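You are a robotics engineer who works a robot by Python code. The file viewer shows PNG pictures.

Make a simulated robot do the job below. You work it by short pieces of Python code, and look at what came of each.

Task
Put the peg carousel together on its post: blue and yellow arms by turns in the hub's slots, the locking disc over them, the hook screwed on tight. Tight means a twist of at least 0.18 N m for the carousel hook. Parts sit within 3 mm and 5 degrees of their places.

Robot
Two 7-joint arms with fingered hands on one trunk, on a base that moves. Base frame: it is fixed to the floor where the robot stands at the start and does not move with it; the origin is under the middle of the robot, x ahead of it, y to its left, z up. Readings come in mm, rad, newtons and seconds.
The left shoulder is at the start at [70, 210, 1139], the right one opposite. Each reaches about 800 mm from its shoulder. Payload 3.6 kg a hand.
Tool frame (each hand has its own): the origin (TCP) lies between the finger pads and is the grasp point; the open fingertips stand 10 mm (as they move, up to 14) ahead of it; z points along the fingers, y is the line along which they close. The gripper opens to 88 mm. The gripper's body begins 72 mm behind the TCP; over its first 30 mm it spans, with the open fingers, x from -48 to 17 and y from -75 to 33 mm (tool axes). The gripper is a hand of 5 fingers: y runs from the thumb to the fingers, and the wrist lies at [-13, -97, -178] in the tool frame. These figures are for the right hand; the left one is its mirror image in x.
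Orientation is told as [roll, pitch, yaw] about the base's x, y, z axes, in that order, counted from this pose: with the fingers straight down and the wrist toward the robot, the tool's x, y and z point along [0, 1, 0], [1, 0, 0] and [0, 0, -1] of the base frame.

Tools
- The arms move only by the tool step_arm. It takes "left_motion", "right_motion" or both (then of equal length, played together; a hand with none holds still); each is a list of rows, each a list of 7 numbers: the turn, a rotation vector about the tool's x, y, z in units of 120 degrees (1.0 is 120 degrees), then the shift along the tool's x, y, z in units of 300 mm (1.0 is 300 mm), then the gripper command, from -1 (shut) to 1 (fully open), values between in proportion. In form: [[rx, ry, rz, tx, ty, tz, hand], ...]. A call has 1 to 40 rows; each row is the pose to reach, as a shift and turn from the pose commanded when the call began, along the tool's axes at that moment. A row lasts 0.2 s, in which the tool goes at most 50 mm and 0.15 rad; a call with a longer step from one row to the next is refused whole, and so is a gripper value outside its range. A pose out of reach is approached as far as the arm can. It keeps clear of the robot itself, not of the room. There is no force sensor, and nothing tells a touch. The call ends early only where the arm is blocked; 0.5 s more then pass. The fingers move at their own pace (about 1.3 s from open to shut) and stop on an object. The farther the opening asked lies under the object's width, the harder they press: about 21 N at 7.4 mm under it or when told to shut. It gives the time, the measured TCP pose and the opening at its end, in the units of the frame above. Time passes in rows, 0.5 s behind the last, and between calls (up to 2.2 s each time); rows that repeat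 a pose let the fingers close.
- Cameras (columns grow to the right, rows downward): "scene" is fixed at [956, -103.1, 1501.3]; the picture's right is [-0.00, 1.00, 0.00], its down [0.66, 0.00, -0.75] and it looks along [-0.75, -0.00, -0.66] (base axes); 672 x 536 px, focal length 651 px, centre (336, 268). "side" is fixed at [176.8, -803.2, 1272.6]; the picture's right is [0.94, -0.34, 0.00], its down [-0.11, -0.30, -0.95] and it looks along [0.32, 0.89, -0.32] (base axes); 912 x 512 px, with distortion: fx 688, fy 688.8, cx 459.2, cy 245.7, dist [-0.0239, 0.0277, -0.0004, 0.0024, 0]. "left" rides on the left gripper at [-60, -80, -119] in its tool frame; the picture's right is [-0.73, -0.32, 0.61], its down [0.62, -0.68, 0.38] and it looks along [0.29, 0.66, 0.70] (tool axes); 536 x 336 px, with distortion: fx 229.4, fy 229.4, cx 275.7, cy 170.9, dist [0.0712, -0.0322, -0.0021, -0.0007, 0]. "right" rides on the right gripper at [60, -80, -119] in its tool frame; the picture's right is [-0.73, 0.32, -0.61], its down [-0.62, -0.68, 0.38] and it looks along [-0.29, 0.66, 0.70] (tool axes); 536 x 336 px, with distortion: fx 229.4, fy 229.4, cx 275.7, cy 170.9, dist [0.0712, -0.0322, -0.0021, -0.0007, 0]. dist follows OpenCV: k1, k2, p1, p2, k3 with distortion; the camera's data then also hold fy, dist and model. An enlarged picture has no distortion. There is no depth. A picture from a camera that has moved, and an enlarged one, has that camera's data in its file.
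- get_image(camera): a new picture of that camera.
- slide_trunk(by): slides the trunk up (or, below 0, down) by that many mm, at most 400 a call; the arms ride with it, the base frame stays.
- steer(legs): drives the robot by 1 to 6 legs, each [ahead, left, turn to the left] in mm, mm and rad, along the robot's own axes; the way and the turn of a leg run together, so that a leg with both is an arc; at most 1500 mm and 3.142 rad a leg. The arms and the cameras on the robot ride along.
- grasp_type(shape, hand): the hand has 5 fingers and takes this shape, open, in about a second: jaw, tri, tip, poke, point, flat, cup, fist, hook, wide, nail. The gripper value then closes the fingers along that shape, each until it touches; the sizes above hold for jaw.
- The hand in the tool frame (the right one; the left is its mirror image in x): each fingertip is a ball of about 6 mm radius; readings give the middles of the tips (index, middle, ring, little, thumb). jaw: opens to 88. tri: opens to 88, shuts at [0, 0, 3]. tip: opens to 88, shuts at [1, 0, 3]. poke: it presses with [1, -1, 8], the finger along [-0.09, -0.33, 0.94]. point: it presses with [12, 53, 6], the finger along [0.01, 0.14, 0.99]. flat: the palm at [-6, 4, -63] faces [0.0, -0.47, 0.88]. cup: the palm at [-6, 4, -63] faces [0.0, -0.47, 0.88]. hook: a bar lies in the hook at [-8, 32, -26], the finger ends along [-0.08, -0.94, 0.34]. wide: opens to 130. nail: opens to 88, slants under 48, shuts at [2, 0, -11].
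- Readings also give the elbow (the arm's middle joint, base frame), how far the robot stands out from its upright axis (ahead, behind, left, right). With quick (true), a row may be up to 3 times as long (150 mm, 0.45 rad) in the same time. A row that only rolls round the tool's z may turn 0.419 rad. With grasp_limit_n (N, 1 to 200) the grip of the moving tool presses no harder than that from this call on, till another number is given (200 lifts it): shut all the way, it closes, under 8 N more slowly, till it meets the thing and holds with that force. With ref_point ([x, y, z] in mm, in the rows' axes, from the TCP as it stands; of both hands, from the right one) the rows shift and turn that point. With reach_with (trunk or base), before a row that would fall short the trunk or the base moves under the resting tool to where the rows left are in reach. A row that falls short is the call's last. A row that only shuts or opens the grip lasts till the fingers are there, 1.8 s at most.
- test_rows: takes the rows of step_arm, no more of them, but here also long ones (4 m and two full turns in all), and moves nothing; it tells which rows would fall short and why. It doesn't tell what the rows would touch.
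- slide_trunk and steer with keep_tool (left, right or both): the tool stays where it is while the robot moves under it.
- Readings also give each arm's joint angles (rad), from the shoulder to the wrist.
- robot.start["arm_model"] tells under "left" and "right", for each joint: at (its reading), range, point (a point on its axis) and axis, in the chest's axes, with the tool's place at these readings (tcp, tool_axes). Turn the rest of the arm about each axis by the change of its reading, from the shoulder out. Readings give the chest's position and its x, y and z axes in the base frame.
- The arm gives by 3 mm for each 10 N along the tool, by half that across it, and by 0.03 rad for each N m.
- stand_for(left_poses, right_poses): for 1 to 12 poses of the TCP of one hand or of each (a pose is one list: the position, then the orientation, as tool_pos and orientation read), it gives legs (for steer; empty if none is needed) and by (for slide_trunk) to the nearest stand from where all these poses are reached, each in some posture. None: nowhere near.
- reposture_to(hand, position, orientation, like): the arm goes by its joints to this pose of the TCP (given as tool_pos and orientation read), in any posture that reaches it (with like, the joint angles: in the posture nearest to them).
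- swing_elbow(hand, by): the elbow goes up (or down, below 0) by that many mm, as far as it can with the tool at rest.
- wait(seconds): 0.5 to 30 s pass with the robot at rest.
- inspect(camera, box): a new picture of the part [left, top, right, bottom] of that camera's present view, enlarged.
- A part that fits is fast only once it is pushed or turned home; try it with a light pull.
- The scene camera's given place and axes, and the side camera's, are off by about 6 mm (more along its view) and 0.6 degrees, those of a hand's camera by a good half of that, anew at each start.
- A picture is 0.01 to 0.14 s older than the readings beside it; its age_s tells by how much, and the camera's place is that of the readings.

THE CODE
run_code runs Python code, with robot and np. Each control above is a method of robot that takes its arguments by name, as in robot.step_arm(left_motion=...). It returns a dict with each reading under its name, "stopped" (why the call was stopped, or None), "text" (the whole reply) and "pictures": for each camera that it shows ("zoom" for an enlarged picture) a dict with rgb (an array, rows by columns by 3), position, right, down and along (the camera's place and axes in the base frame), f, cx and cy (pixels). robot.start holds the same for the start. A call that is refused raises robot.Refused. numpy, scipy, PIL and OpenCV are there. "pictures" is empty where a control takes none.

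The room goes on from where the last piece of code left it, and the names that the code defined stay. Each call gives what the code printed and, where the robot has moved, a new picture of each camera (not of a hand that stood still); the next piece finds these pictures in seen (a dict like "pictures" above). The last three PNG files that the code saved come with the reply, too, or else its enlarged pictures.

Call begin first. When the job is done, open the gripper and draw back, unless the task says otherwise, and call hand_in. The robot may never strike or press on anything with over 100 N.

Request:
begin()

```text
The code runs in /workdir/runs/start0.
clock: 0.0
left_tool_pos: [533.8, 110.0, 1129.7]
left_orientation: [0.0, 0.001, -0.002]
left_gripper_width: 87.7
left_shape: jaw
left_fingertips: [[-5.3, 49.5, 1.9], [8.6, 50.1, 2.4], [22.7, 49.6, -0.3], [35.5, 47.6, -16.5], [0.2, -50.1, 1.2]]
left_joint angles: [2.094, 0.667, -1.686, 1.827, 1.428, -1.412, 1.178]
left_elbow: [295.1, 377.8, 1264.4]
right_tool_pos: [483.0, -339.2, 1096.5]
right_orientation: [0.0, -0.001, 0.002]
right_gripper_width: 87.6
right_shape: jaw
right_fingertips: [[4.8, 48.8, 1.9], [-7.8, 49.8, 2.7], [-22.9, 49.9, 0.0], [-35.6, 48.3, -15.9], [-0.2, -50.4, 0.9]]
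right_joint angles: [-0.106, 2.129, 0.229, 2.011, 1.735, -0.876, 0.658]
right_elbow: [116.8, -467.7, 1306.4]
trunk travel left (down, up): [-675.0, 265.0]
robot x, y, heading: [-1.3, -1.6, -0.001]
stands out: [599.0, 267.0, 441.0, 546.0]
chest position: [1.9, 0.4, 1139.1]
chest axes: [[1.0, 0.0, -0.0024], [0.0, 1.0, 0.0007], [0.0024, -0.0007, 1.0]]
at 0 s; pictures: scene, right, left, side
```

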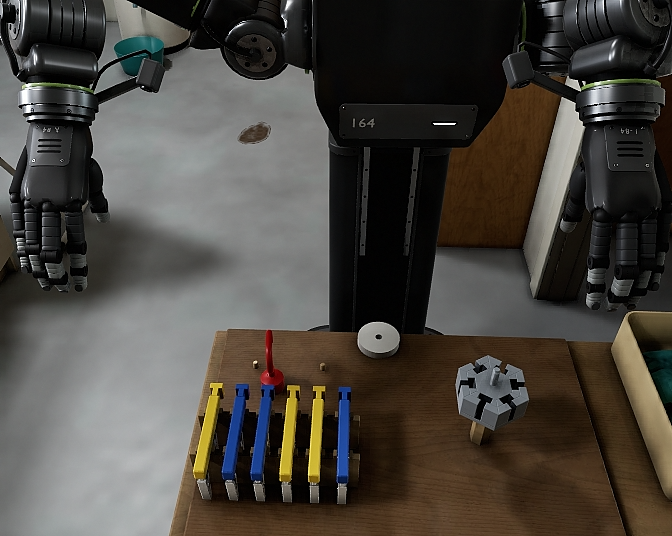

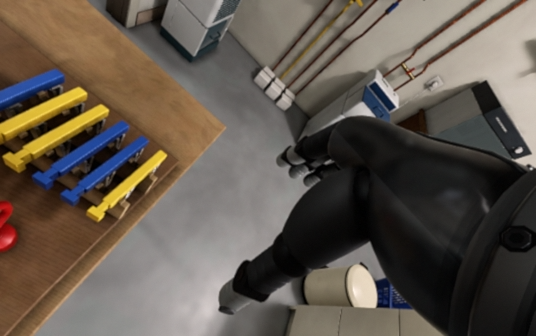

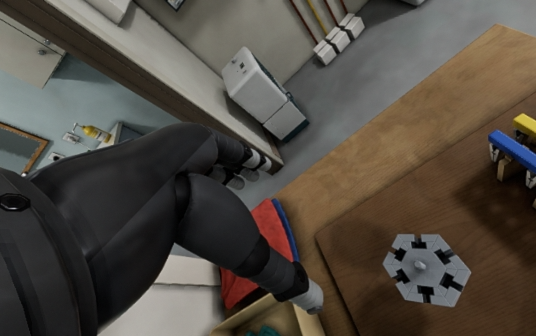

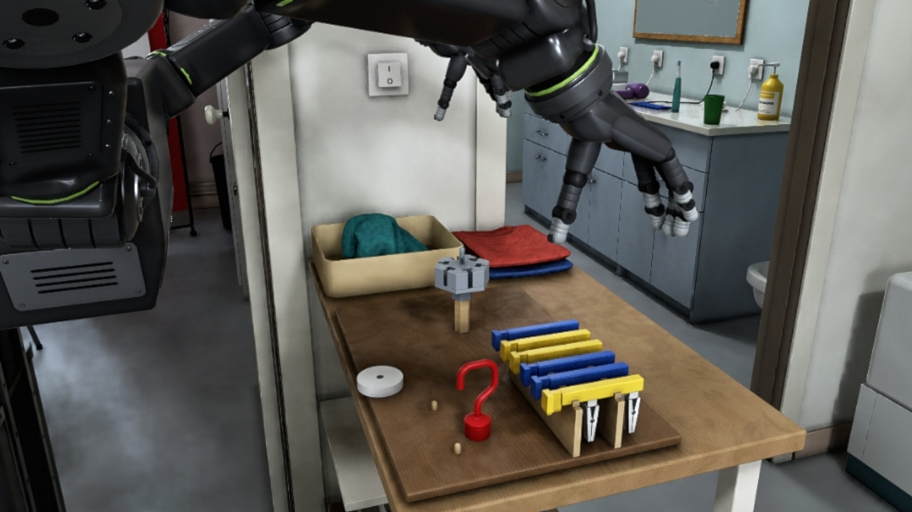

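```python
from PIL import Image
import cv2, json
print(robot.start.keys())
print({k:(v if k!='pictures' else None) for k,v in robot.start.items() if k not in('text',)})
for c,p in robot.start['pictures'].items():
    print(c,{k:v for k,v in p.items() if k!='rgb'})
def save(p,name):
    Image.fromarray(np.asarray(p['rgb']).astype(np.uint8)).save(name)
r=robot.inspect(camera='scene',box=[440,340,560,460]); save(r['pictures']['zoom'],'a.png'); print({k:v for k,v in r['pictures']['zoom'].items() if k!='rgb'}, r['pictures']['zoom']['rgb'].shape)
r=robot.inspect(camera='scene',box=[180,310,410,520]); save(r['pictures']['zoom'],'b.png')
r=robot.inspect(camera='side',box=[340,230,680,480]); save(r['pictures']['zoom'],'c.png')
```

```text
dict_keys(['stopped', 'text', 'clock', 'left_tool_pos', 'left_orientation', 'left_gripper_width', 'left_shape', 'left_fingertips', 'left_joint angles', 'left_elbow', 'right_tool_pos', 'right_orientation', 'right_gripper_width', 'right_shape', 'right_fingertips', 'right_joint angles', 'right_elbow', 'trunk travel left (down, up)', 'robot x, y, heading', 'stands out', 'chest position', 'chest axes', 'pictures', 'arm_model'])
{'stopped': None, 'clock': 0.0, 'left_tool_pos': [533.8, 110.0, 1129.7], 'left_orientation': [0.0, 0.001, -0.002], 'left_gripper_width': 87.7, 'left_shape': 'jaw', 'left_fingertips': [[-5.3, 49.5, 1.9], [8.6, 50.1, 2.4], [22.7, 49.6, -0.3], [35.5, 47.6, -16.5], [0.2, -50.1, 1.2]], 'left_joint angles': [2.094, 0.667, -1.686, 1.827, 1.428, -1.412, 1.178], 'left_elbow': [295.1, 377.8, 1264.4], 'right_tool_pos': [483.0, -339.2, 1096.5], 'right_orientation': [0.0, -0.001, 0.002], 'right_gripper_width': 87.6, 'right_shape': 'jaw', 'right_fingertips': [[4.8, 48.8, 1.9], [-7.8, 49.8, 2.7], [-22.9, 49.9, 0.0], [-35.6, 48.3, -15.9], [-0.2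, -50.4, 0.9]], 'right_joint angles': [-0.106, 2.129, 0.229, 2.011, 1.735, -0.876, 0.658], 'right_elbow': [116.8, -467.7, 1306.4], 'trunk travel left (down, up)': [-675.0, 265.0], 'robot x, y, heading': [-1.3, -1.6, -0.001], 'stands out': [599.0, 267.0, 441.0, 546.0], 'chest position': [1.9, 0.4, 1139.1], 'chest axes': [[1.0, 0.0, -0.0024], [0.0, 1.0, 0.0007], [0.0024, -0.0007, 1.0]], 'pictures': None, 'arm_model': {'left': {'at': [2.09474, 0.66689, -1.68512, 1.82753, 1.42733, -1.41215, 1.17792], 'range': [[-1.15192, 2.96706], [-0.40143, 2.56563], [-2.56563, 2.56563], [0.03491, 2.51327], [-2.86234, 2.86234], [-1.41372, 1.41372], [-3.00197, 3.00197]], 'point': [[67.2, 143.1, 0.2], [67.2, 211.1, 0.2], [129.8, 268.0, 36.5], [292.8, 378.2, 127.3], [353.3, 304.8, 149.6], [431.8, 124.2, 170.1], [465.1, 124.2, 126.3]], 'axis': [[0.0, -1.0, 0.0007], [-0.5024, 0.0006, 0.8646], [-0.6794, -0.6187, -0.3944], [0.4381, 0.089, -0.8945], [-0.3967, 0.9121, -0.1035], [-0.7357, -0.3834, -0.5584], [-0.6048, 0.0005, 0.7964]], 'slides': [False, False, False, False, False, False, False], 'tcp': [529.4, 111.5, -7.4], 'tool_axes': [[-0.0001, 1.0, -0.0007], [1.0, 0.0001, 0.0037], [0.0037, -0.0007, -1.0]]}, 'right': {'at': [-0.10612, 2.1293, 0.22934, 2.01027, 1.73538, -0.87598, 0.65869], 'range': [[-1.15192, 2.96706], [-0.40143, 2.56563], [-2.56563, 2.56563], [0.03491, 2.51327], [-2.86234, 2.86234], [-1.41372, 1.41372], [-3.00197, 3.00197]], 'point': [[67.2, -141.6, 0.4], [67.2, -209.5, 0.5], [72.3, -287.5, 49.0], [112.8, -466.0, 165.0], [207.7, -443.1, 166.7], [380.3, -350.1, 138.6], [413.5, -350.1, 94.8]], 'axis': [[0.0, -1.0, 0.0007], [-0.9946, 0.0001, 0.1035], [0.0548, -0.8477, 0.5277], [-0.1406, 0.5167, 0.8446], [0.8713, 0.4697, -0.1423], [0.4869, -0.7908, 0.3709], [0.6052, -0.0007, -0.7961]],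 'slides': [False, False, False, False, False, False, False], 'tcp': [477.9, -337.6, -38.9], 'tool_axes': [[0.0004, 1.0, -0.0006], [1.0, -0.0004, 0.0043], [0.0043, -0.0006, -1.0]]}}}
scene {'position': array([ 956. , -103.1, 1501.3]), 'right': array([-2.e-04,  1.e+00,  0.e+00]), 'down': array([ 6.635e-01,  1.000e-04, -7.482e-01]), 'along': array([-7.482e-01, -1.000e-04, -6.635e-01]), 'f': 651.3, 'cx': 336.0, 'cy': 268.0, 'age_s': 0.09}
right {'position': array([ 403.1, -280.2, 1217. ]), 'right': array([ 0.3222, -0.7255,  0.6081]), 'down': array([-0.6826, -0.6231, -0.3818]), 'along': array([ 0.6559, -0.2921, -0.696 ]), 'f': 229.4, 'cx': 275.7, 'cy': 170.9, 'fy': 229.4, 'dist': array([ 0.0712, -0.0322, -0.0021, -0.0007,  0.    ]), 'model': 'radial', 'age_s': 0.022}
left {'position': array([ 454.3,   48.6, 1248. ]), 'right': array([-0.324 , -0.726 , -0.6067]), 'down': array([-0.6821,  0.6236, -0.382 ]), 'along': array([ 0.6556,  0.29  , -0.6972]), 'f': 229.4, 'cx': 275.7, 'cy': 170.9, 'fy': 229.4, 'dist': array([ 0.0712, -0.0322, -0.0021, -0.0007,  0.    ]), 'model': 'radial', 'age_s': 0.044}
side {'position': array([ 176.8, -803.2, 1272.6]), 'right': array([ 0.941 , -0.3385,  0.    ]), 'down': array([-0.1082, -0.3009, -0.9475]), 'along': array([ 0.3207,  0.8916, -0.3198]), 'f': 688.0, 'cx': 459.2, 'cy': 245.7, 'fy': 688.8, 'dist': array([-0.0239,  0.0277, -0.0004,  0.0024,  0.    ]), 'model': 'radial', 'age_s': 0.063}
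{'position': array([ 956. , -103.1, 1501.3]), 'right': array([-2.e-04,  1.e+00,  0.e+00]), 'down': array([ 6.635e-01,  1.000e-04, -7.482e-01]), 'along': array([-7.482e-01, -1.000e-04, -6.635e-01]), 'f': 2909.1, 'cx': -396.5, 'cy': -321.6, 'age_s': 0.09} (536, 672, 3)
at 0 s; pictures: a.png, b.png, c.png
```

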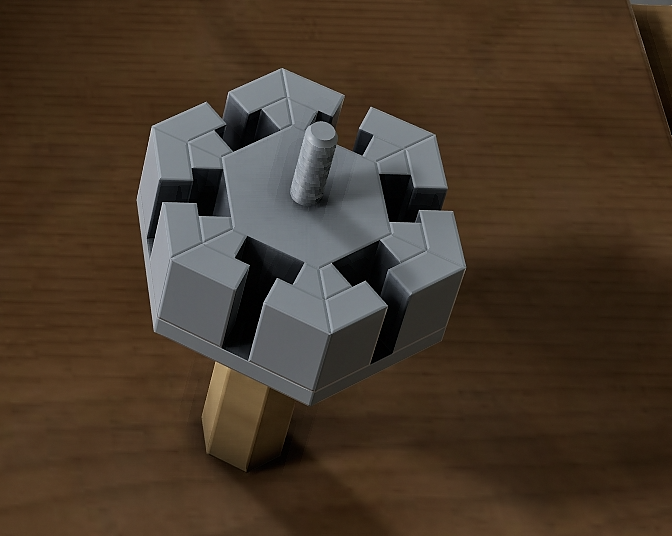

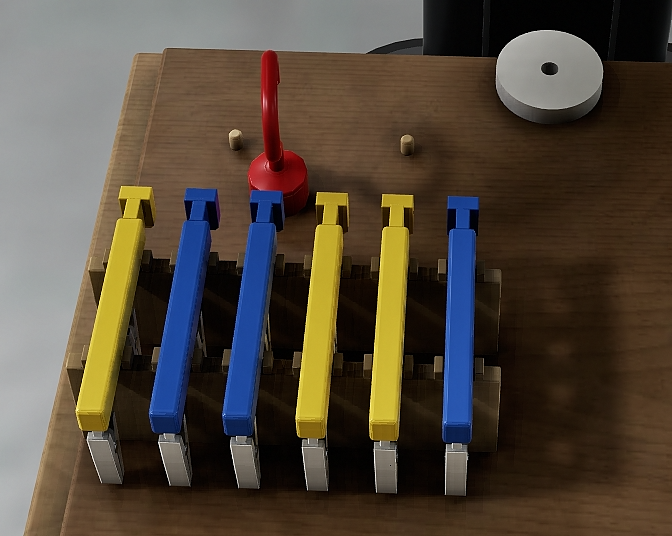

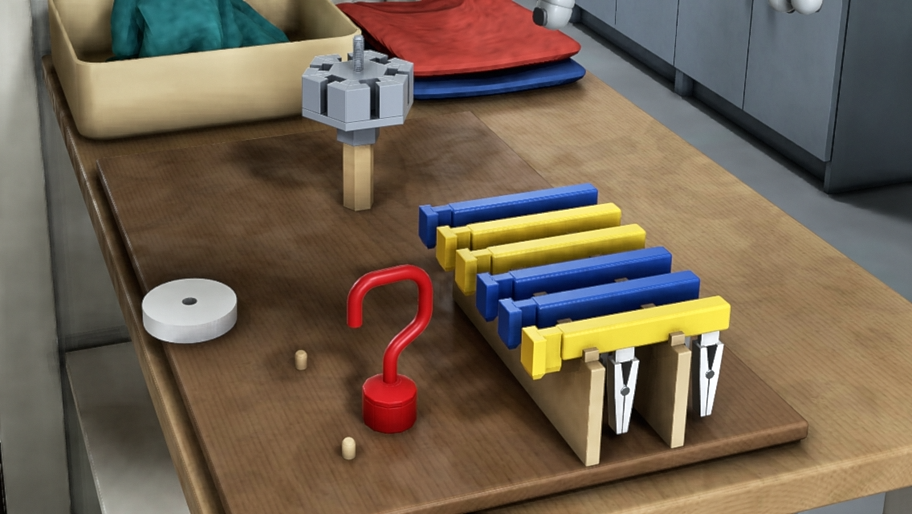

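```python
Z={}
def zoom(cam,box,name=None):
    r=robot.inspect(camera=cam,box=list(box)); p=r['pictures']['zoom']
    if name: save(p,name+'.png'); Z[name]=p
    return p
zoom('side',[400,230,552,345],'s_hub')
zoom('side',[480,310,660,465],'s_arms')
zoom('side',[345,345,520,465],'s_hook')
for k in Z: print(k,Z[k]['rgb'].shape,Z[k]['f'],Z[k]['cx'],Z[k]['cy'])
```

```text
s_hub (514, 912, 3) 3073.3 381.2 70.1
s_arms (514, 912, 3) 2274.5 89.5 -212.4
s_hook (514, 912, 3) 2929.1 571.0 -422.5
at 0 s; pictures: s_hub.png, s_arms.png, s_hook.png
```

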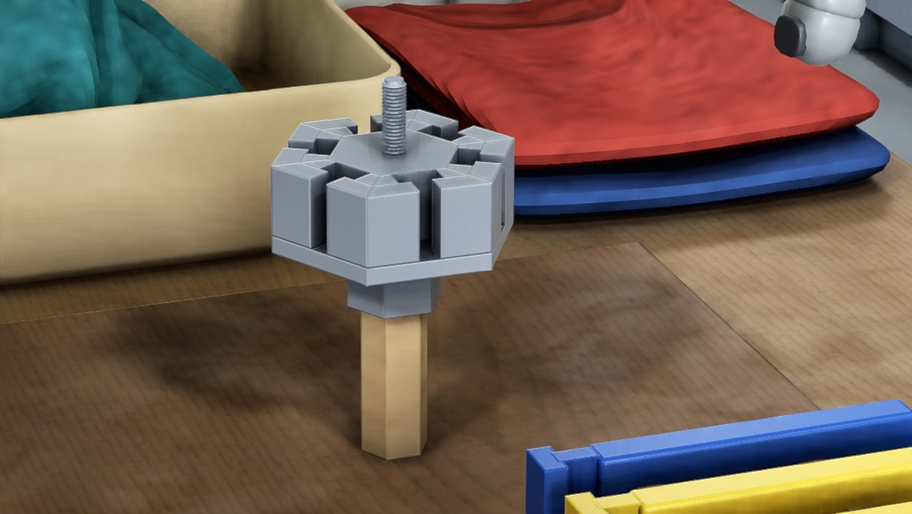

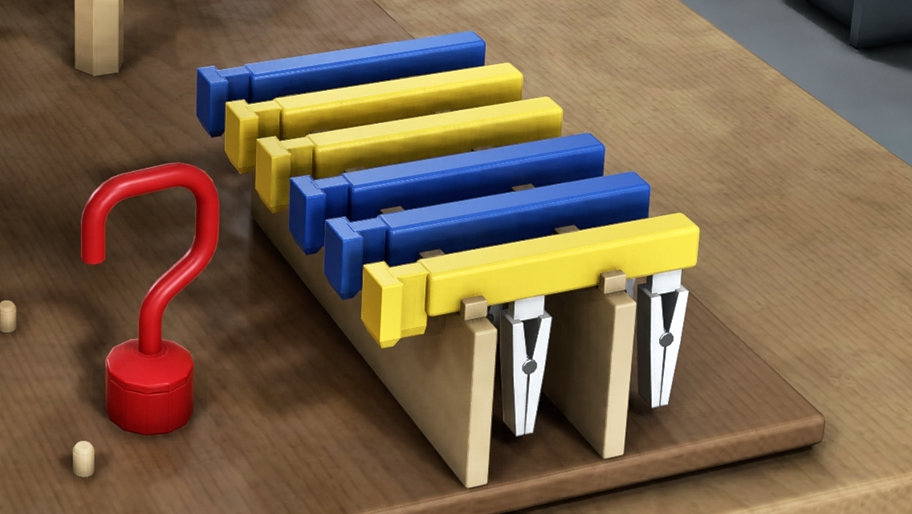

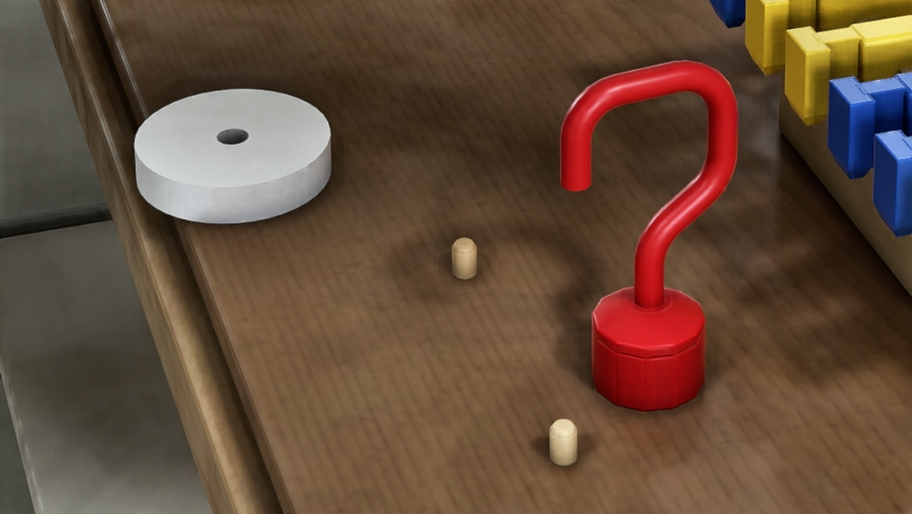

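```python
from scipy.spatial.transform import Rotation as Rot
from scipy.optimize import least_squares
np.set_printoptions(precision=2,suppress=True,linewidth=160)
def ray(p,u,v):
    if p.get('dist') is not None and 'dist' in p:
        K=np.array([[p['f'],0,p['cx']],[0,p.get('fy',p['f']),p['cy']],[0,0,1]])
        x,y=cv2.undistortPoints(np.array([[[u,v]]],float),K,np.array(p['dist'],float))[0,0]
    else:
        x=(u-p['cx'])/p['f']; y=(v-p['cy'])/p['f']
    d=x*np.array(p['right'])+y*np.array(p['down'])+np.array(p['along'])
    return np.array(p['position'],float),d/np.linalg.norm(d)
def proj(p,X):
    X=np.atleast_2d(np.array(X,float))-np.array(p['position'])
    c=np.stack([X@np.array(p['right']),X@np.array(p['down']),X@np.array(p['along'])],1)
    if p.get('dist') is not None:
        K=np.array([[p['f'],0,p['cx']],[0,p.get('fy',p['f']),p['cy']],[0,0,1]])
        return cv2.projectPoints(c,np.zeros(3),np.zeros(3),K,np.array(p['dist'],float))[0][:,0]
    return np.stack([p['f']*c[:,0]/c[:,2]+p['cx'],p['f']*c[:,1]/c[:,2]+p['cy']],1)
def tri(*obs):
    A=np.zeros((3,3));b=np.zeros(3);rs=[]
    for p,u,v in obs:
        o,d=ray(p,u,v);M=np.eye(3)-np.outer(d,d);A+=M;b+=M@o;rs.append((o,M))
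    X=np.linalg.solve(A,b)
    return X,[round(float(np.linalg.norm(M@(X-o))),2) for o,M in rs]
def onz(p,u,v,z):
    o,d=ray(p,u,v);return o+d*(z-o[2])/d[2]
zoom('scene',[440,340,560,460],'c_hub')
zoom('scene',[180,310,410,520],'c_arms')
print('stud top',tri((Z['c_hub'],321,131),(Z['s_hub'],394,79)))
print('stud base',tri((Z['c_hub'],309,198),(Z['s_hub'],394,151)))
print('disc hole',tri((Z['c_arms'],549,68),(Z['s_hook'],232,136)))
print('peg1',tri((Z['c_arms'],407,138),(Z['s_hook'],464,241)))
print('peg2',tri((Z['c_arms'],235,132),(Z['s_hook'],563,423)))
print('hook stem base',tri((Z['c_arms'],276,167),(Z['s_hook'],649,303)))
print('arm0 head',tri((Z['c_arms'],136,192),(Z['s_arms'],381,272)))
print('arm5 head',tri((Z['c_arms'],463,202),(Z['s_arms'],211,73)))
print('arm0 tail',tri((Z['c_arms'],93,412),(Z['s_arms'],689,218)))
print('arm5 tail',tri((Z['c_arms'],458,424),(Z['s_arms'],478,36)))
```

```text
stud top (array([498.54,  72.46, 952.48]), [3.11, 3.11])
stud base (array([499.07,  73.55, 927.42]), [3.19, 3.19])
disc hole (array([344.74, -43.44, 835.24]), [2.27, 2.27])
peg1 (array([ 392.65, -119.52,  833.63]), [2.06, 2.06])
peg2 (array([ 389.57, -209.43,  833.98]), [1.52, 1.52])
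hook stem base (array([ 422.62, -184.6 ,  846.53]), [1.83, 1.83])
arm0 head (array([ 478.45, -240.93,  897.21]), [1.72, 1.72])
arm5 head (array([483.21, -91.67, 897.17]), [2.41, 2.41])
arm0 tail (array([ 590.3 , -243.21,  896.68]), [1.39, 1.39])
arm5 tail (array([594.6 , -94.71, 896.49]), [2.3, 2.3])
at 0 s; pictures: c_hub.png, c_arms.png
```

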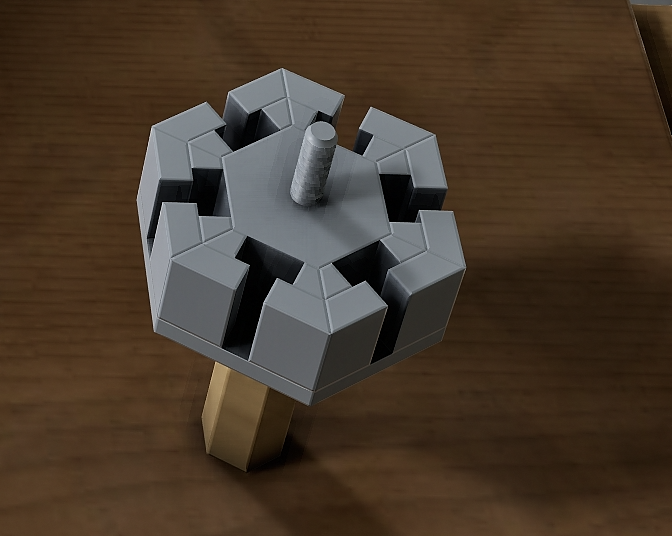

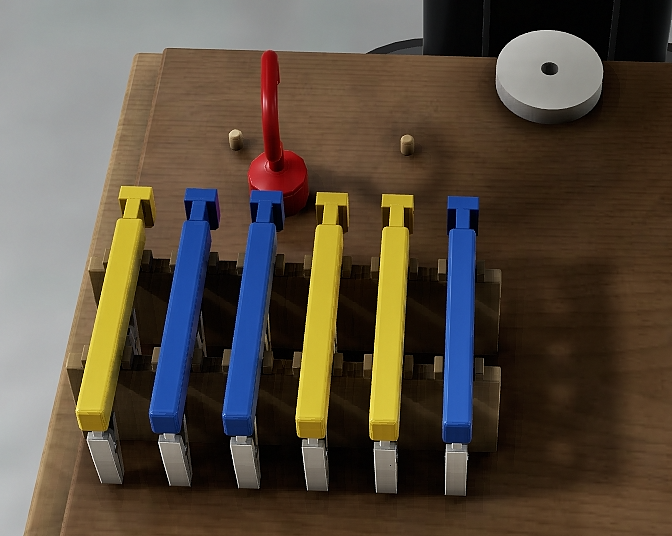

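```python
import time
R0=np.array([[0,1,0],[1,0,0],[0,0,-1.]]).T
def Rtool(rpy): return Rot.from_euler('xyz',rpy).as_matrix()@R0
def rpy_of(R): return Rot.from_matrix(R@R0.T).as_euler('xyz')
S=dict(robot.start)
def rowfor(Pc,Rc,P,R,g):
    rv=Rot.from_matrix(Rc.T@R).as_rotvec()
    return list(rv/np.radians(120))+list(Rc.T@(np.array(P)-Pc)/300)+[g]
for h in ('right','left'):
    for nm,P in (('rack',[530,-170,890]),('hub',[499,73,925])):
        for yaw in (-150,-120,-90,-60,0,60,90,120,150,180):
            r=robot.stand_for(**{h+'_poses':[P+[0,0,np.radians(yaw)]]})
            print(h,nm,yaw,r['text'][:200].replace('\n',' | '))
```

```text
right rack -150 legs: [[75.0, 0.0, 0.0], [0.0, 0.0, 0.262]] | by: 0.0
right rack -120 legs: [[75.0, 0.0, 0.0]] | by: 0.0
right rack -90 legs: [] | by: 0.0
right rack -60 legs: [] | by: 0.0
right rack 0 legs: [] | by: 0.0
right rack 60 legs: [] | by: 0.0
right rack 90 legs: [] | by: 0.0
right rack 120 legs: [[75.0, 0.0, 0.0]] | by: 0.0
right rack 150 legs: [[75.0, 0.0, 0.0]] | by: 0.0
right rack 180 legs: [[75.0, 0.0, 0.0], [0.0, 0.0, 0.262]] | by: 0.0
right hub -150 legs: [[75.0, 0.0, 0.0], [0.0, 0.0, 0.524]] | by: 0.0
right hub -120 legs: [[75.0, 0.0, 0.0], [0.0, 0.0, 0.524]] | by: 0.0
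right hub -90 legs: [[0.0, 150.0, 0.0]] | by: 0.0
right hub -60 legs: [[0.0, 75.0, 0.0]] | by: 0.0
right hub 0 legs: [] | by: 0.0
right hub 60 legs: [] | by: 0.0
right hub 90 legs: [] | by: 0.0
right hub 120 legs: [[75.0, 0.0, 0.0]] | by: 0.0
right hub 150 legs: [[75.0, 0.0, 0.0], [0.0, 0.0, 0.262]] | by: 0.0
right hub 180 legs: [[75.0, 0.0, 0.0], [0.0, 0.0, 0.262]] | by: 0.0
left rack -150 legs: [[75.0, 0.0, 0.0], [0.0, 0.0, -0.524]] | by: 0.0
left rack -120 legs: [[75.0, -75.0, 0.0], [0.0, 0.0, -0.262]] | by: 0.0
left rack -90 legs: [[75.0, -75.0, 0.0]] | by: 0.0
left rack -60 legs: [[0.0, -75.0, 0.0]] | by: 0.0
left rack 0 legs: [[75.0, 0.0, 0.0]] | by: 0.0
left rack 60 legs: [[75.0, -75.0, 0.0], [0.0, 0.0, -0.262]] | by: 0.0
left rack 90 legs: [[75.0, -75.0, 0.0], [0.0, 0.0, -0.524]] | by: 0.0
left rack 120 legs: [[75.0, -375.0, 0.0]] | by: 0.0
left rack 150 legs: [[75.0, -75.0, 0.0], [0.0, 0.0, -0.524]] | by: 0.0
left rack 180 legs: [[75.0, -75.0, 0.0], [0.0, 0.0, -0.524]] | by: 0.0
left hub -150 legs: [[75.0, 0.0, 0.0]] | by: 0.0
left hub -120 legs: [[75.0, 0.0, 0.0]] | by: 0.0
left hub -90 legs: [] | by: 0.0
left hub -60 legs: [] | by: 0.0
left hub 0 legs: [] | by: 0.0
left hub 60 legs: [] | by: 0.0
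left hub 90 legs: [] | by: 0.0
left hub 120 legs: [[75.0, 0.0, 0.0]] | by: 0.0
left hub 150 legs: [[75.0, -75.0, 0.0]] | by: 100.0
left hub 180 legs: [[75.0, 0.0, 0.0]] | by: 0.0
at 0 s; pictures: scene, side
```

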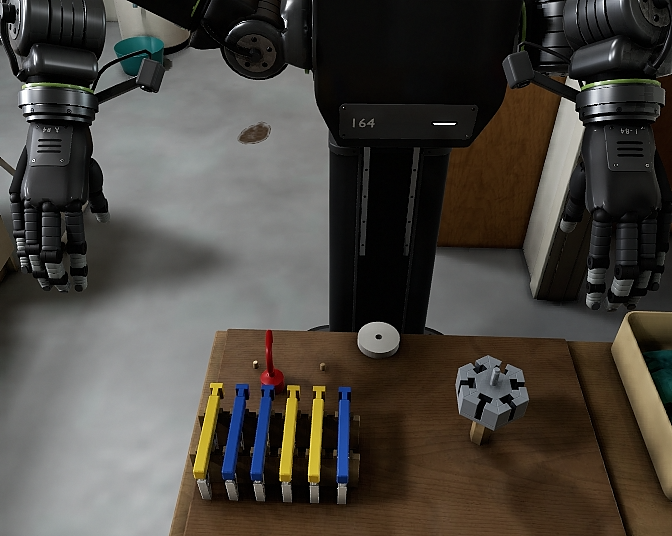

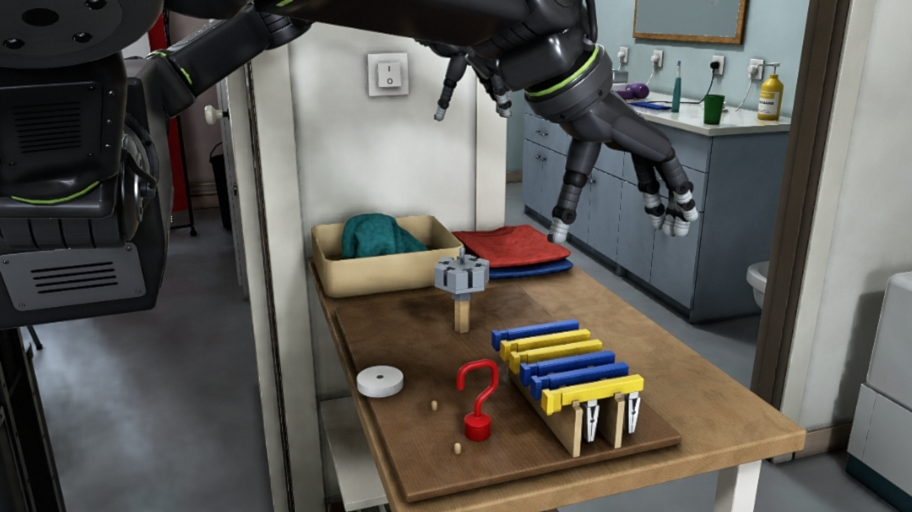

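```python
AM=robot.start['arm_model']
def fk(h,q,full=False):
    m=AM[h];R=np.eye(3);t=np.zeros(3);pts=[];axs=[]
    for i in range(7):
        a=np.array(m['axis'][i]);a=a/np.linalg.norm(a);p=np.array(m['point'][i])
        pts.append(R@p+t);axs.append(R@a)
        Ri=Rot.from_rotvec(a*(q[i]-m['at'][i])).as_matrix()
        t=R@(p-Ri@p)+t;R=R@Ri
    P=R@np.array(m['tcp'])+t;Rt=R@np.array(m['tool_axes']).T
    return (P,Rt,np.array(pts),np.array(axs)) if full else (P,Rt)
def ik(h,P,R,q0,chest=None,heading=0,w=0.02):
    chest=np.array(S['chest position']) if chest is None else np.array(chest)
    Rc=Rot.from_euler('z',heading).as_matrix()
    Pl=Rc.T@(np.array(P)-chest);Rl=Rc.T@R
    rg=np.array(AM[h]['range']);q0=np.clip(q0,rg[:,0]+1e-3,rg[:,1]-1e-3)
    def f(q):
        p,r=fk(h,q)
        return np.r_[(p-Pl)/100,Rot.from_matrix(Rl.T@r).as_rotvec()*3,w*(q-q0)]
    s=least_squares(f,q0,bounds=(rg[:,0],rg[:,1]),max_nfev=60)
    e=f(s.x)
    return s.x,np.linalg.norm(e[:3])*100,np.degrees(np.linalg.norm(e[3:6])/3)
def upd(r):
    for k,v in r.items():
        if k not in('pictures',): S[k]=v
    return r
def pose(h): return np.array(S[h+'_tool_pos'],float),Rtool(S[h+'_orientation'])
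CMD={h:pose(h) for h in('left','right')}
GR={'left':1.0,'right':1.0}
def test(h,poses):
    Pc,Rc=CMD[h]
    rows=[rowfor(Pc,Rc,P,R,GR[h]) for P,R in poses]
    return robot.test_rows(**{h+'_motion':rows})['text']
D=np.radians
for sg in (1,-1):
    print(test('right',[([530,-170,1000],Rtool([0,0,D(sg*a)])) for a in range(0,180,15)]))
    print(test('right',[([499,73,1000],Rtool([0,0,D(sg*a)])) for a in range(0,180,15)]))
    print(test('left',[([499,73,1000],Rtool([0,0,D(sg*a)])) for a in range(0,180,15)]))
```

```text
right hand would fall short: row 10, 11, 12 (row 10: joint 1, 2, 6 at its end (1 is at the shoulder); short by 1.0 mm and 0.262 rad; no clear posture reaches the last pose from here; it does with the base 100.0 mm ahead and 0.0 to the left and the trunk moved by 150.0; it does with the tool turned by [-0.14, -0.506, 0.0] rad about the base axes; with reach_with the robot looks for a place from which the rows are in reach)
right fingertips at the last pose, as now bent (base frame): [[481.0, -161.0, 1000.0], [483.0, -148.0, 999.0], [487.0, -134.0, 1002.0], [492.0, -122.0, 1018.0], [578.0, -182.0, 1001.0]]
right hand would fall short: row 1, 2, 3, 4, 5, 6, 7, 8, 9, 10, 11, 12 (row 1: joint 1, 2 at its end (1 is at the shoulder); short by 138.0 mm and 0.0 rad; no clear posture reaches the last pose from here; it does with the base 100.0 mm ahead and 0.0 to the left and the trunk moved by 150.0; it does with the tool turned by [0.122, -0.227, 0.0] rad about the base axes; with reach_with the robot looks for a place from which the rows are in reach)
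right fingertips at the last pose, as now bent (base frame): [[450.0, 82.0, 1000.0], [453.0, 96.0, 999.0], [457.0, 109.0, 1002.0], [462.0, 121.0, 1018.0], [547.0, 61.0, 1001.0]]
left hand would fall short: row 8, 9, 10, 11, 12 (row 8: joint 3, 6 at its end (1 is at the shoulder); short by 1.0 mm and 0.279 rad; no clear posture reaches the last pose from here; it does with the base 100.0 mm ahead and 0.0 to the left and the trunk moved by 150.0; it does with the tool turned by [-0.07, -0.244, 0.0] rad about the base axes; with reach_with the robot looks for a place from which the rows are in reach)
left fingertips at the last pose, as now bent (base frame): [[453.0, 91.0, 998.0], [448.0, 78.0, 997.0], [445.0, 64.0, 1000.0], [443.0, 51.0, 1016.0], [547.0, 61.0, 999.0]]
right hand would fall short: row 4, 5, 6, 7, 8, 9, 10, 11, 12 (row 4: joint 2, 6 at its end (1 is at the shoulder); short by 1.0 mm and 0.105 rad; no clear posture reaches the last pose from here; it does with the base 100.0 mm ahead and 0.0 to the left and the trunk moved by 150.0; it does with the tool turned by [0.14, -0.506, 0.0] rad about the base axes; with reach_with the robot looks for a place from which the rows are in reach)
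right fingertips at the last pose, as now bent (base frame): [[483.0, -187.0, 1000.0], [479.0, -173.0, 999.0], [475.0, -160.0, 1002.0], [474.0, -147.0, 1018.0], [578.0, -156.0, 1001.0]]
right hand would fall short: row 1, 2, 3, 4, 5, 6, 7, 8, 9, 10, 11, 12 (row 1: joint 1, 2 at its end (1 is at the shoulder); short by 138.0 mm and 0.0 rad; no clear posture reaches the last pose from here; it does with the base 100.0 mm ahead and 0.0 to the left and the trunk moved by 150.0; it does with the tool turned by [0.454, -0.262, 0.0] rad about the base axes; with reach_with the robot looks for a place from which the rows are in reach)
right fingertips at the last pose, as now bent (base frame): [[453.0, 56.0, 1000.0], [448.0, 70.0, 999.0], [445.0, 83.0, 1002.0], [443.0, 96.0, 1018.0], [547.0, 87.0, 1001.0]]
left hand would fall short: row 11, 12 (row 11: joint 5, 6 at its end (1 is at the shoulder); short by 3.0 mm and 0.157 rad; the last pose is in reach with the trunk moved by 200.0 mm; with reach_with the robot looks for a place from which the rows are in reach)
left fingertips at the last pose, as now bent (base frame): [[450.0, 66.0, 998.0], [453.0, 52.0, 997.0], [457.0, 38.0, 1000.0], [462.0, 26.0, 1016.0], [547.0, 87.0, 999.0]]
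at 0 s; pictures: scene, side
```

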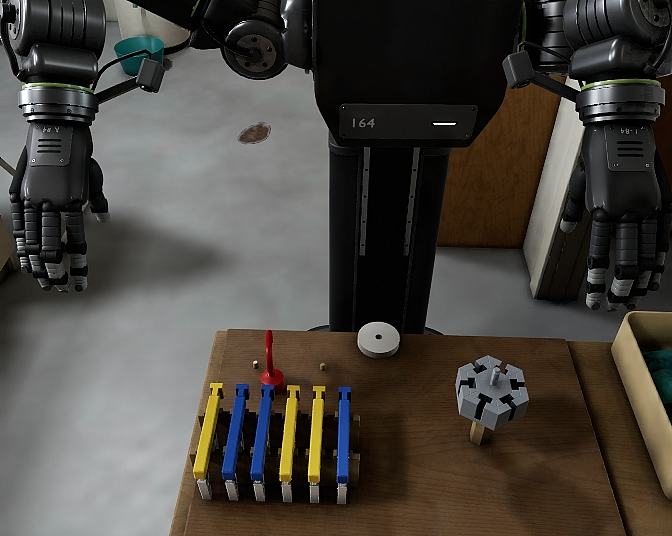

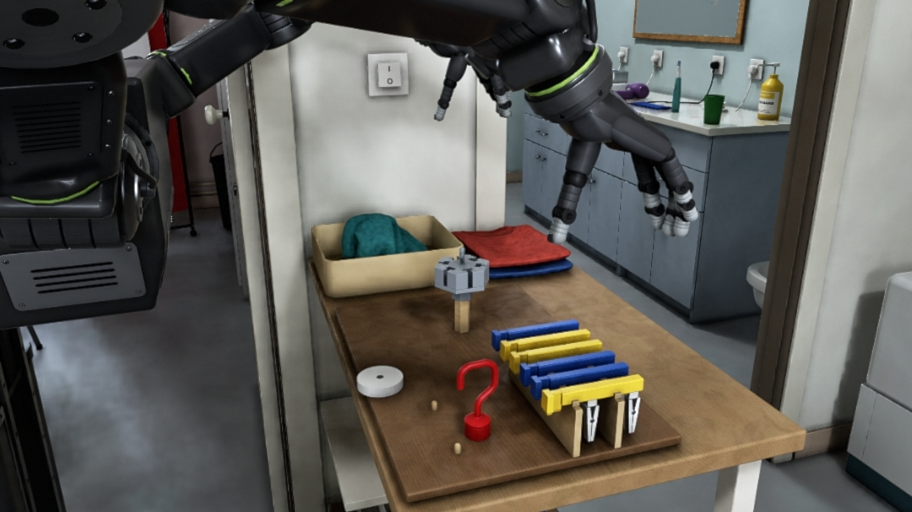

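```python
hubc=[(282,68),(438,136),(466,266),(331,334),(171,259),(151,127)]
pts=np.array([onz(Z['c_hub'],u,v,927.4) for u,v in hubc]);c=pts.mean(0);print(c)
for p in pts: print(p, np.hypot(*(p-c)[:2]), np.degrees(np.arctan2((p-c)[1],(p-c)[0])))
print(S['right_joint angles'],fk('right',S['right_joint angles'])[0]+S['chest position'])
rng=np.random.default_rng(0)
def best_ik(h,P,R,chest,heading=0,n=8):
    rg=np.array(AM[h]['range']);best=None
    Rc=Rot.from_euler('z',heading).as_matrix()
    Pl=Rc.T@(np.array(P)-chest);Rl=Rc.T@R
    mid=rg.mean(1);half=(rg[:,1]-rg[:,0])/2
    for k in range(n):
        q0=mid+half*rng.uniform(-.6,.6,7)
        def f(q):
            p,r=fk(h,q)
            m=half-np.abs(q-mid)
            return np.r_[(p-Pl)/10,Rot.from_matrix(Rl.T@r).as_rotvec()*30,np.maximum(0,0.5-m)*0.3]
        s=least_squares(f,q0,bounds=(rg[:,0],rg[:,1]),max_nfev=40)
        e=f(s.x)
        if np.linalg.norm(e[:6])<0.05:
            m=(half-np.abs(s.x-mid)).min()
            if best is None or m>best[0]: best=(m,s.x)
            if m>0.45: break
    return best
t=time.time()
for dz in (0,130,250):
  for by in (0,100):
    ch=np.array([2,by,1139+dz])
    out=[]
    for nm,P,yaw in [('r0',[525,-241,890],90),('r5',[525,-92,890],90),('h-10',[560,62,925],80),('h-70',[520,15,925],20),('h-130',[459,27,925],-40)]:
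        b=best_ik('right',P,Rtool([0,0,D(yaw)]),ch,n=3); out.append((nm,None if b is None else round(b[0],2)))
    print('right',dz,by,out,round(time.time()-t))
```

```text
[501.84  70.8  927.4 ]
[460.49  72.1  927.4 ] 41.374611896183445 178.19679475686442
[482.97 107.58 927.4 ] 41.3373103523242 117.16821640777037
[523.27 105.71 927.4 ] 40.964230313493594 58.461880128238086
[543.07  69.32 927.4 ] 41.25143027817109 -2.0552480434513605
[521.2   34.58 927.4 ] 41.06940197411741 -61.8819411325239
[480.07  35.51 927.4 ] 41.46934725819278 -121.67983666566732
[-0.106, 2.129, 0.229, 2.011, 1.735, -0.876, 0.658] [ 479.63 -337.15 1099.95]
right 0 0 [('r0', np.float64(0.4)), ('r5', None), ('h-10', np.float64(0.49)), ('h-70', np.float64(0.47)), ('h-130', None)] 2
right 0 100 [('r0', np.float64(0.12)), ('r5', np.float64(0.48)), ('h-10', np.float64(0.61)), ('h-70', np.float64(0.46)), ('h-130', np.float64(0.17))] 3
right 130 0 [('r0', np.float64(0.4)), ('r5', np.float64(0.5)), ('h-10', np.float64(0.51)), ('h-70', np.float64(0.4)), ('h-130', np.float64(0.09))] 4
right 130 100 [('r0', np.float64(0.18)), ('r5', np.float64(0.5)), ('h-10', np.float64(0.7)), ('h-70', np.float64(0.5)), ('h-130', np.float64(0.13))] 5
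right 250 0 [('r0', np.float64(0.48)), ('r5', np.float64(0.53)), ('h-10', np.float64(0.37)), ('h-70', np.float64(0.5)), ('h-130', np.float64(0.0))] 6
right 250 100 [('r0', None), ('r5', np.float64(0.43)), ('h-10', np.float64(0.5)), ('h-70', np.float64(0.62)), ('h-130', np.float64(0.07))] 7
at 0 s; pictures: none, as the robot has not moved
```

```python
def ortho(p,O,ex,ey,xr,yr,s=8,grid=5):
    xs=np.arange(xr[0],xr[1],1/s);ys=np.arange(yr[1],yr[0],-1/s)
    XX,YY=np.meshgrid(xs,ys)
    P=np.array(O)[None]+XX.reshape(-1,1)*np.array(ex)[None]+YY.reshape(-1,1)*np.array(ey)[None]
    uv=proj(p,P).astype(np.float32).reshape(XX.shape+(2,))
    im=cv2.remap(np.asarray(p['rgb']).astype(np.uint8),uv[...,0],uv[...,1],cv2.INTER_CUBIC)
    if grid:
        for x in np.arange(np.ceil(xr[0]/grid)*grid,xr[1],grid):
            u=int(round((x-xr[0])*s));cv2.line(im,(u,0),(u,8),(0,255,0),1)
            if x%10==0: cv2.putText(im,str(int(x)),(u-8,22),0,0.4,(0,255,0),1)
        for y in np.arange(np.ceil(yr[0]/grid)*grid,yr[1],grid):
            v=int(round((yr[1]-y)*s));cv2.line(im,(0,v),(8,v),(0,255,0),1)
            if y%10==0: cv2.putText(im,str(int(y)),(10,v+4),0,0.4,(0,255,0),1)
    return im
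def sv(im,name): Image.fromarray(im).save(name+'.png')
p=zoom('scene',[437,348,549,437]);Z['c_hub']=p
a=D(28);sv(ortho(p,[501.84,70.8,927.4],[np.cos(a),np.sin(a),0],[-np.sin(a),np.cos(a),0],(-45,45),(-45,45),s=10),'o1')
p=zoom('scene',[270,378,382,467]);Z['c_heads']=p;save(p,'o2.png')
p=zoom('side',[520,365,672,462]);Z['s_arm0']=p
a=D(-1.5);sv(ortho(p,[478.45,-247,897.2],[np.cos(a),np.sin(a),0],[0,0,1],(-15,125),(-80,10),s=7),'o3')
```

```text
at 0 s; pictures: o1.png, o2.png, o3.png
```

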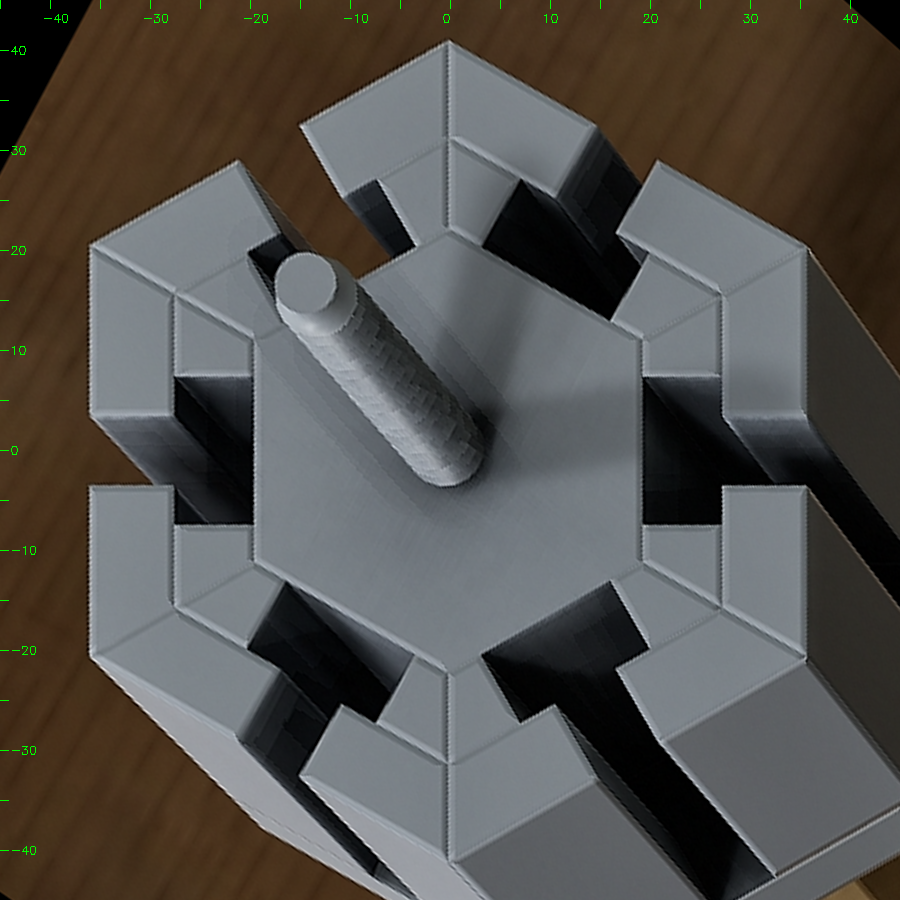

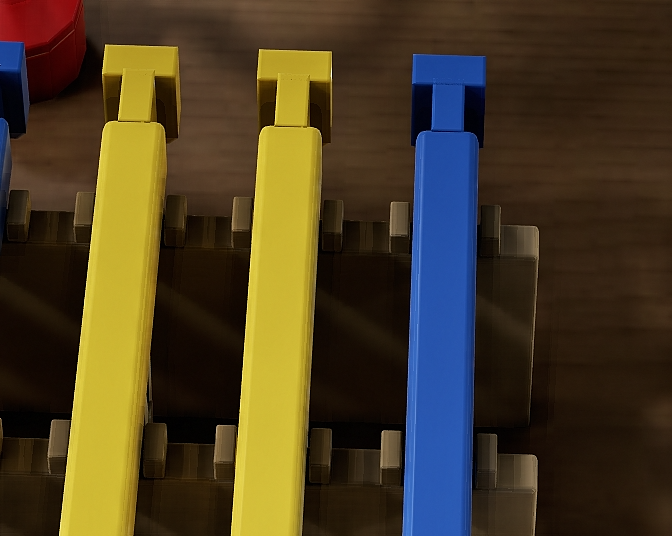

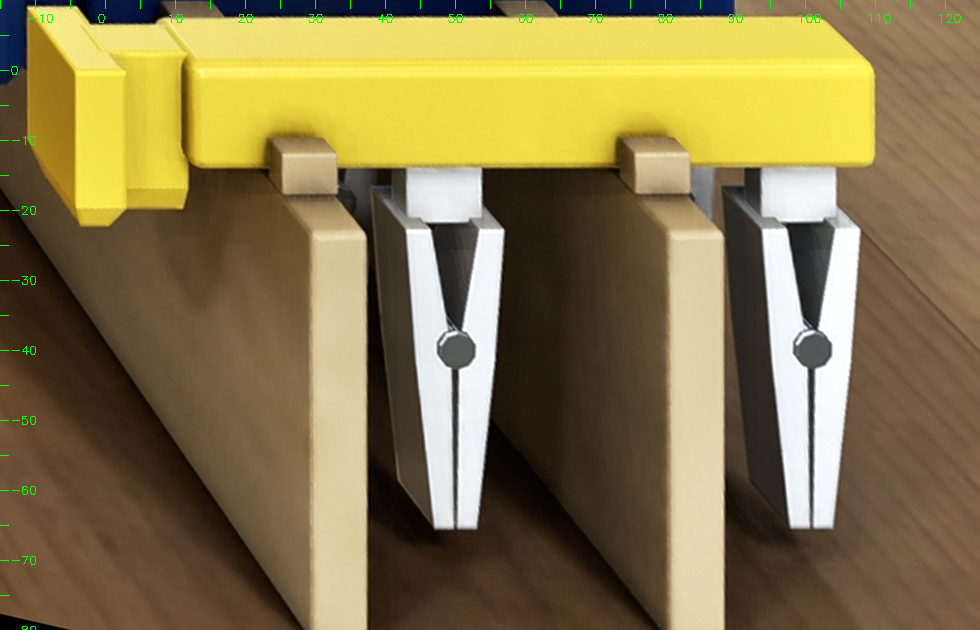

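```python
def resync(hs=('left','right')):
    for h in hs: CMD[h]=pose(h)
def show(h):
    print(h,'pos',np.array(S[h+'_tool_pos']),'rpy',np.degrees(S[h+'_orientation']),'w',S[h+'_gripper_width'],'q',np.array(S[h+'_joint angles']),'elb',S[h+'_elbow'],'| cmd',CMD[h][0],np.degrees(rpy_of(CMD[h][1])))
def interp(P0,R0_,P1,R1,v,w):
    rv=Rot.from_matrix(R0_.T@R1).as_rotvec()
    n=max(1,int(np.ceil(max(np.linalg.norm(P1-P0)/v,np.linalg.norm(rv)/w)-1e-6)))
    return [(P0+(P1-P0)*k/n,R0_@Rot.from_rotvec(rv*k/n).as_matrix()) for k in range(1,n+1)]
def play(h,path,g=None,hold=0,check=False,**kw):
    # path: list of (P,R) or (P,R,g)
    if g is not None: GR[h]=g
    path=[(p[0],p[1],p[2] if len(p)>2 else GR[h]) for p in path];path=path+[path[-1]]*hold
    r=None
    for i in range(0,len(path),40):
        Pc,Rc=CMD[h];ch=path[i:i+40]
        rows=[[float(x) for x in rowfor(Pc,Rc,P,R,gg)] for P,R,gg in ch]
        if check:
            t=robot.test_rows(**{h+'_motion':rows})['text']
            if 'would fall short' in t:
                print('NOT MOVED:',t);return None
        r=upd(robot.step_arm(**{h+'_motion':rows},**kw))
        CMD[h]=(np.array(ch[-1][0],float),ch[-1][1]);GR[h]=ch[-1][2]
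        if r['stopped'] or 'short' in r['text']:
            print('STOPPED:',r['stopped'],r['text'][:600]);resync([h]);return r
    return r
def move(h,P=None,R=None,g=None,v=25,w=0.12,hold=1,check=True,via=(),**kw):
    P0,R0_=CMD[h];path=[]
    for Pn,Rn in list(via)+[(P,R)]:
        Pn=P0 if Pn is None else np.array(Pn,float);Rn=R0_ if Rn is None else Rn
        path+=interp(P0,R0_,Pn,Rn,v,w);P0,R0_=Pn,Rn
    return play(h,path,g,hold,check,**kw)
def rel(h,d,**kw): return move(h,CMD[h][0]+np.array(d,float),None,**kw)
def Y(yaw,roll=0,pitch=0): return Rtool([D(roll),D(pitch),D(yaw)])
def gw(w): return float(np.clip(w/44.-1,-1,1))
r=upd(robot.slide_trunk(by=120));resync();print(r['text'])
r=move('left',[540,120,1050],Y(0));show('left');print(r['text'])
```

```text
clock: 2.0
left_tool_pos: [534.9, 110.6, 1249.7]
left_orientation: [0.002, 0.003, -0.002]
left_gripper_width: 87.7
left_shape: jaw
left_fingertips: [[-5.3, 49.5, 1.9], [8.6, 50.1, 2.4], [22.7, 49.6, -0.3], [35.5, 47.6, -16.5], [0.2, -50.1, 1.2]]
left_joint angles: [2.096, 0.667, -1.688, 1.829, 1.429, -1.412, 1.178]
left_elbow: [294.7, 375.0, 1386.6]
right_tool_pos: [483.7, -339.3, 1215.4]
right_orientation: [0.002, 0.001, 0.002]
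right_gripper_width: 87.6
right_shape: jaw
right_fingertips: [[4.8, 48.8, 1.9], [-7.8, 49.8, 2.7], [-22.9, 49.9, 0.0], [-35.6, 48.3, -15.9], [-0.2, -50.4, 0.9]]
right_joint angles: [-0.108, 2.129, 0.229, 2.011, 1.737, -0.874, 0.66]
right_elbow: [117.5, -465.9, 1422.9]
trunk travel left (down, up): [-795.0, 145.0]
robot x, y, heading: [-1.3, -1.6, -0.001]
stands out: [599.0, 267.0, 442.0, 546.0]
chest position: [4.6, -2.0, 1258.7]
chest axes: [[1.0, 0.0, -0.0025], [0.0, 1.0, 0.0007], [0.0025, -0.0007, 1.0]]
left pos [ 540.6  118.1 1051.3] rpy [ 0.11  0.06 -0.11] w 87.7 q [ 1.89  0.66 -2.06  1.97  1.01 -1.07  1.52] elb [318.0, 376.6, 1328.3] | cmd [ 540.  120. 1050.] [0. 0. 0.]
clock: 5.0
left_tool_pos: [540.6, 118.1, 1051.3]
left_orientation: [0.002, 0.001, -0.002]
left_gripper_width: 87.7
left_shape: jaw
left_fingertips: [[-5.3, 49.5, 1.9], [8.6, 50.1, 2.4], [22.7, 49.6, -0.3], [35.5, 47.6, -16.5], [0.2, -50.1, 1.2]]
left_joint angles: [1.894, 0.66, -2.065, 1.965, 1.007, -1.073, 1.518]
left_elbow: [318.0, 376.6, 1328.3]
right_tool_pos: [483.3, -339.9, 1217.4]
right_orientation: [0.002, 0.001, 0.002]
right_gripper_width: 87.6
right_shape: jaw
right_fingertips: [[4.8, 48.8, 1.9], [-7.8, 49.8, 2.7], [-22.9, 49.9, 0.0], [-35.6, 48.3, -15.9], [-0.2, -50.4, 0.9]]
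right_joint angles: [-0.106, 2.129, 0.229, 2.012, 1.735, -0.874, 0.66]
right_elbow: [117.1, -466.7, 1424.6]
left joints allow a turn about the tool's z of: [2.269, -1.571]
trunk travel left (down, up): [-795.0, 145.0]
robot x, y, heading: [-1.3, -1.6, -0.001]
stands out: [605.0, 267.0, 450.0, 546.0]
chest position: [2.3, -0.5, 1258.7]
chest axes: [[1.0, 0.0, -0.0024], [0.0, 1.0, 0.0007], [0.0024, -0.0007, 1.0]]
at 5 s; pictures: scene, right, left, side
```

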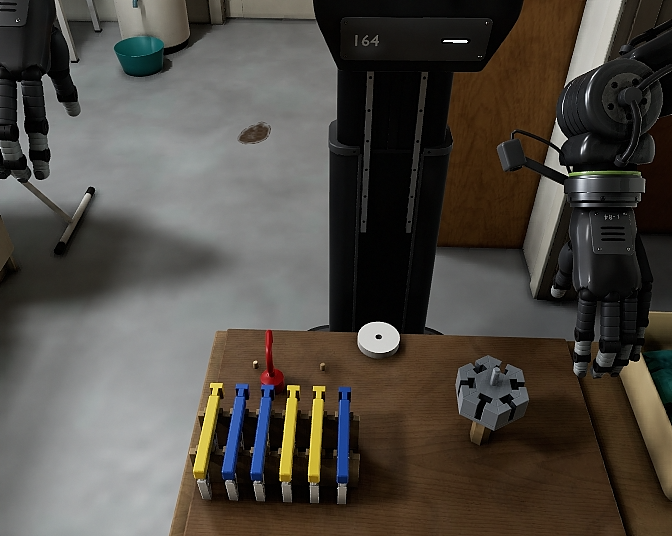

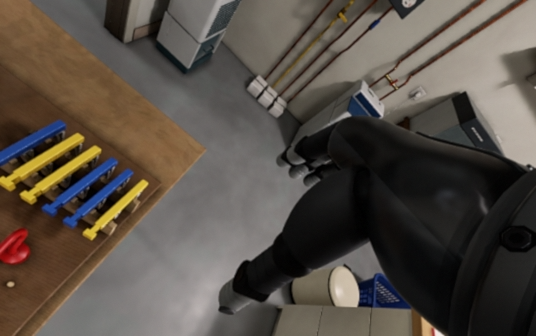

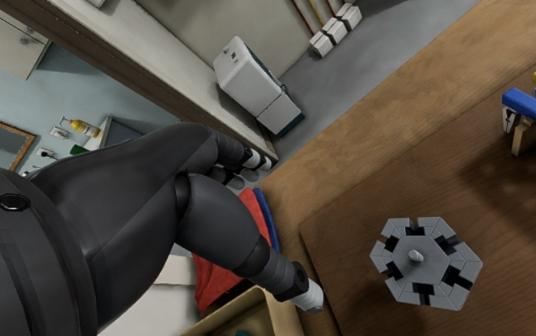

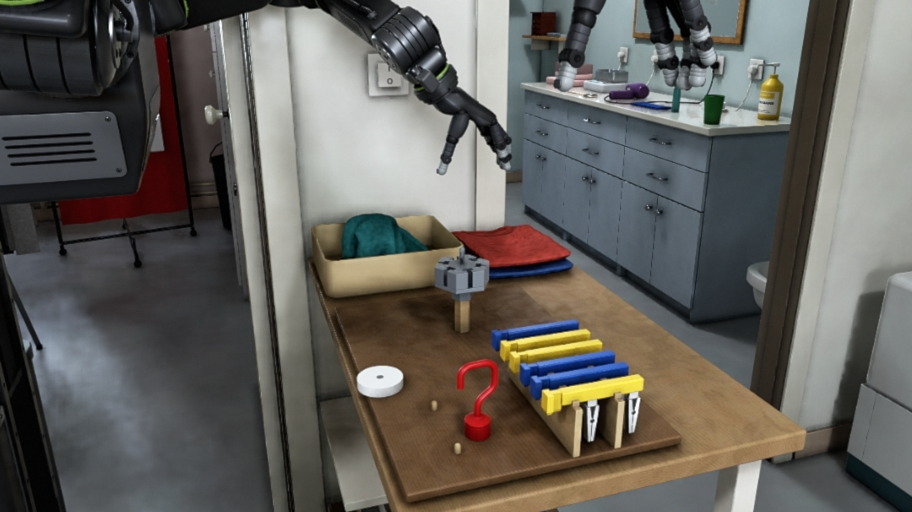

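```python
sc=seen['scene'];sd=seen['side']
for uv in [(533,298),(575,300),(440,246),(520,248)]: print('floor',uv,onz(sc,*uv,0))
for uv in [(217,331),(170,535),(570,342),(228,329),(566,339)]: print('table',uv,onz(sc,*uv,815))
for uv in [(312,262),(405,510),(803,432),(560,262)]: print('table side',uv,onz(sd,*uv,812))
for i in range(4):
    r=upd(robot.wait(seconds=1.0));print(r['clock'],r['left_tool_pos'],r['left_orientation'],r['chest position'],r['robot x, y, heading'],r['right_tool_pos'])
```

```text
floor (533, 298) [-587.75  547.3     0.  ]
floor (575, 300) [-578.34  683.42    0.  ]
floor (440, 246) [-856.78  272.27    0.  ]
floor (520, 248) [-845.56  558.83    0.  ]
table (217, 331) [ 318.09 -273.59  815.  ]
table (170, 535) [ 619.19 -283.43  815.  ]
table (570, 342) [339.04 226.24 815.  ]
table (228, 329) [ 314.19 -258.32  815.  ]
table (566, 339) [333.37 222.11 815.  ]
table side (312, 262) [333.26 484.69 812.  ]
table side (405, 510) [ 314.19 -263.37  812.  ]
table side (803, 432) [ 785.28 -291.7   812.  ]
table side (560, 262) [790.44 320.5  812.  ]
6.0 [540.9, 118.3, 1051.5] [0.002, 0.001, -0.002] [2.4, -0.6, 1258.7] [-1.3, -1.6, -0.001] [483.4, -339.9, 1217.3]
7.0 [540.9, 118.3, 1051.6] [0.002, 0.001, -0.002] [2.4, -0.6, 1258.7] [-1.3, -1.6, -0.001] [483.4, -339.9, 1217.4]
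8.0 [540.9, 118.3, 1051.6] [0.002, 0.001, -0.002] [2.4, -0.6, 1258.7] [-1.3, -1.6, -0.001] [483.4, -339.9, 1217.4]
9.0 [540.9, 118.3, 1051.6] [0.002, 0.001, -0.002] [2.4, -0.6, 1258.7] [-1.3, -1.6, -0.001] [483.4, -339.9, 1217.4]
at 9 s; pictures: scene, side
```

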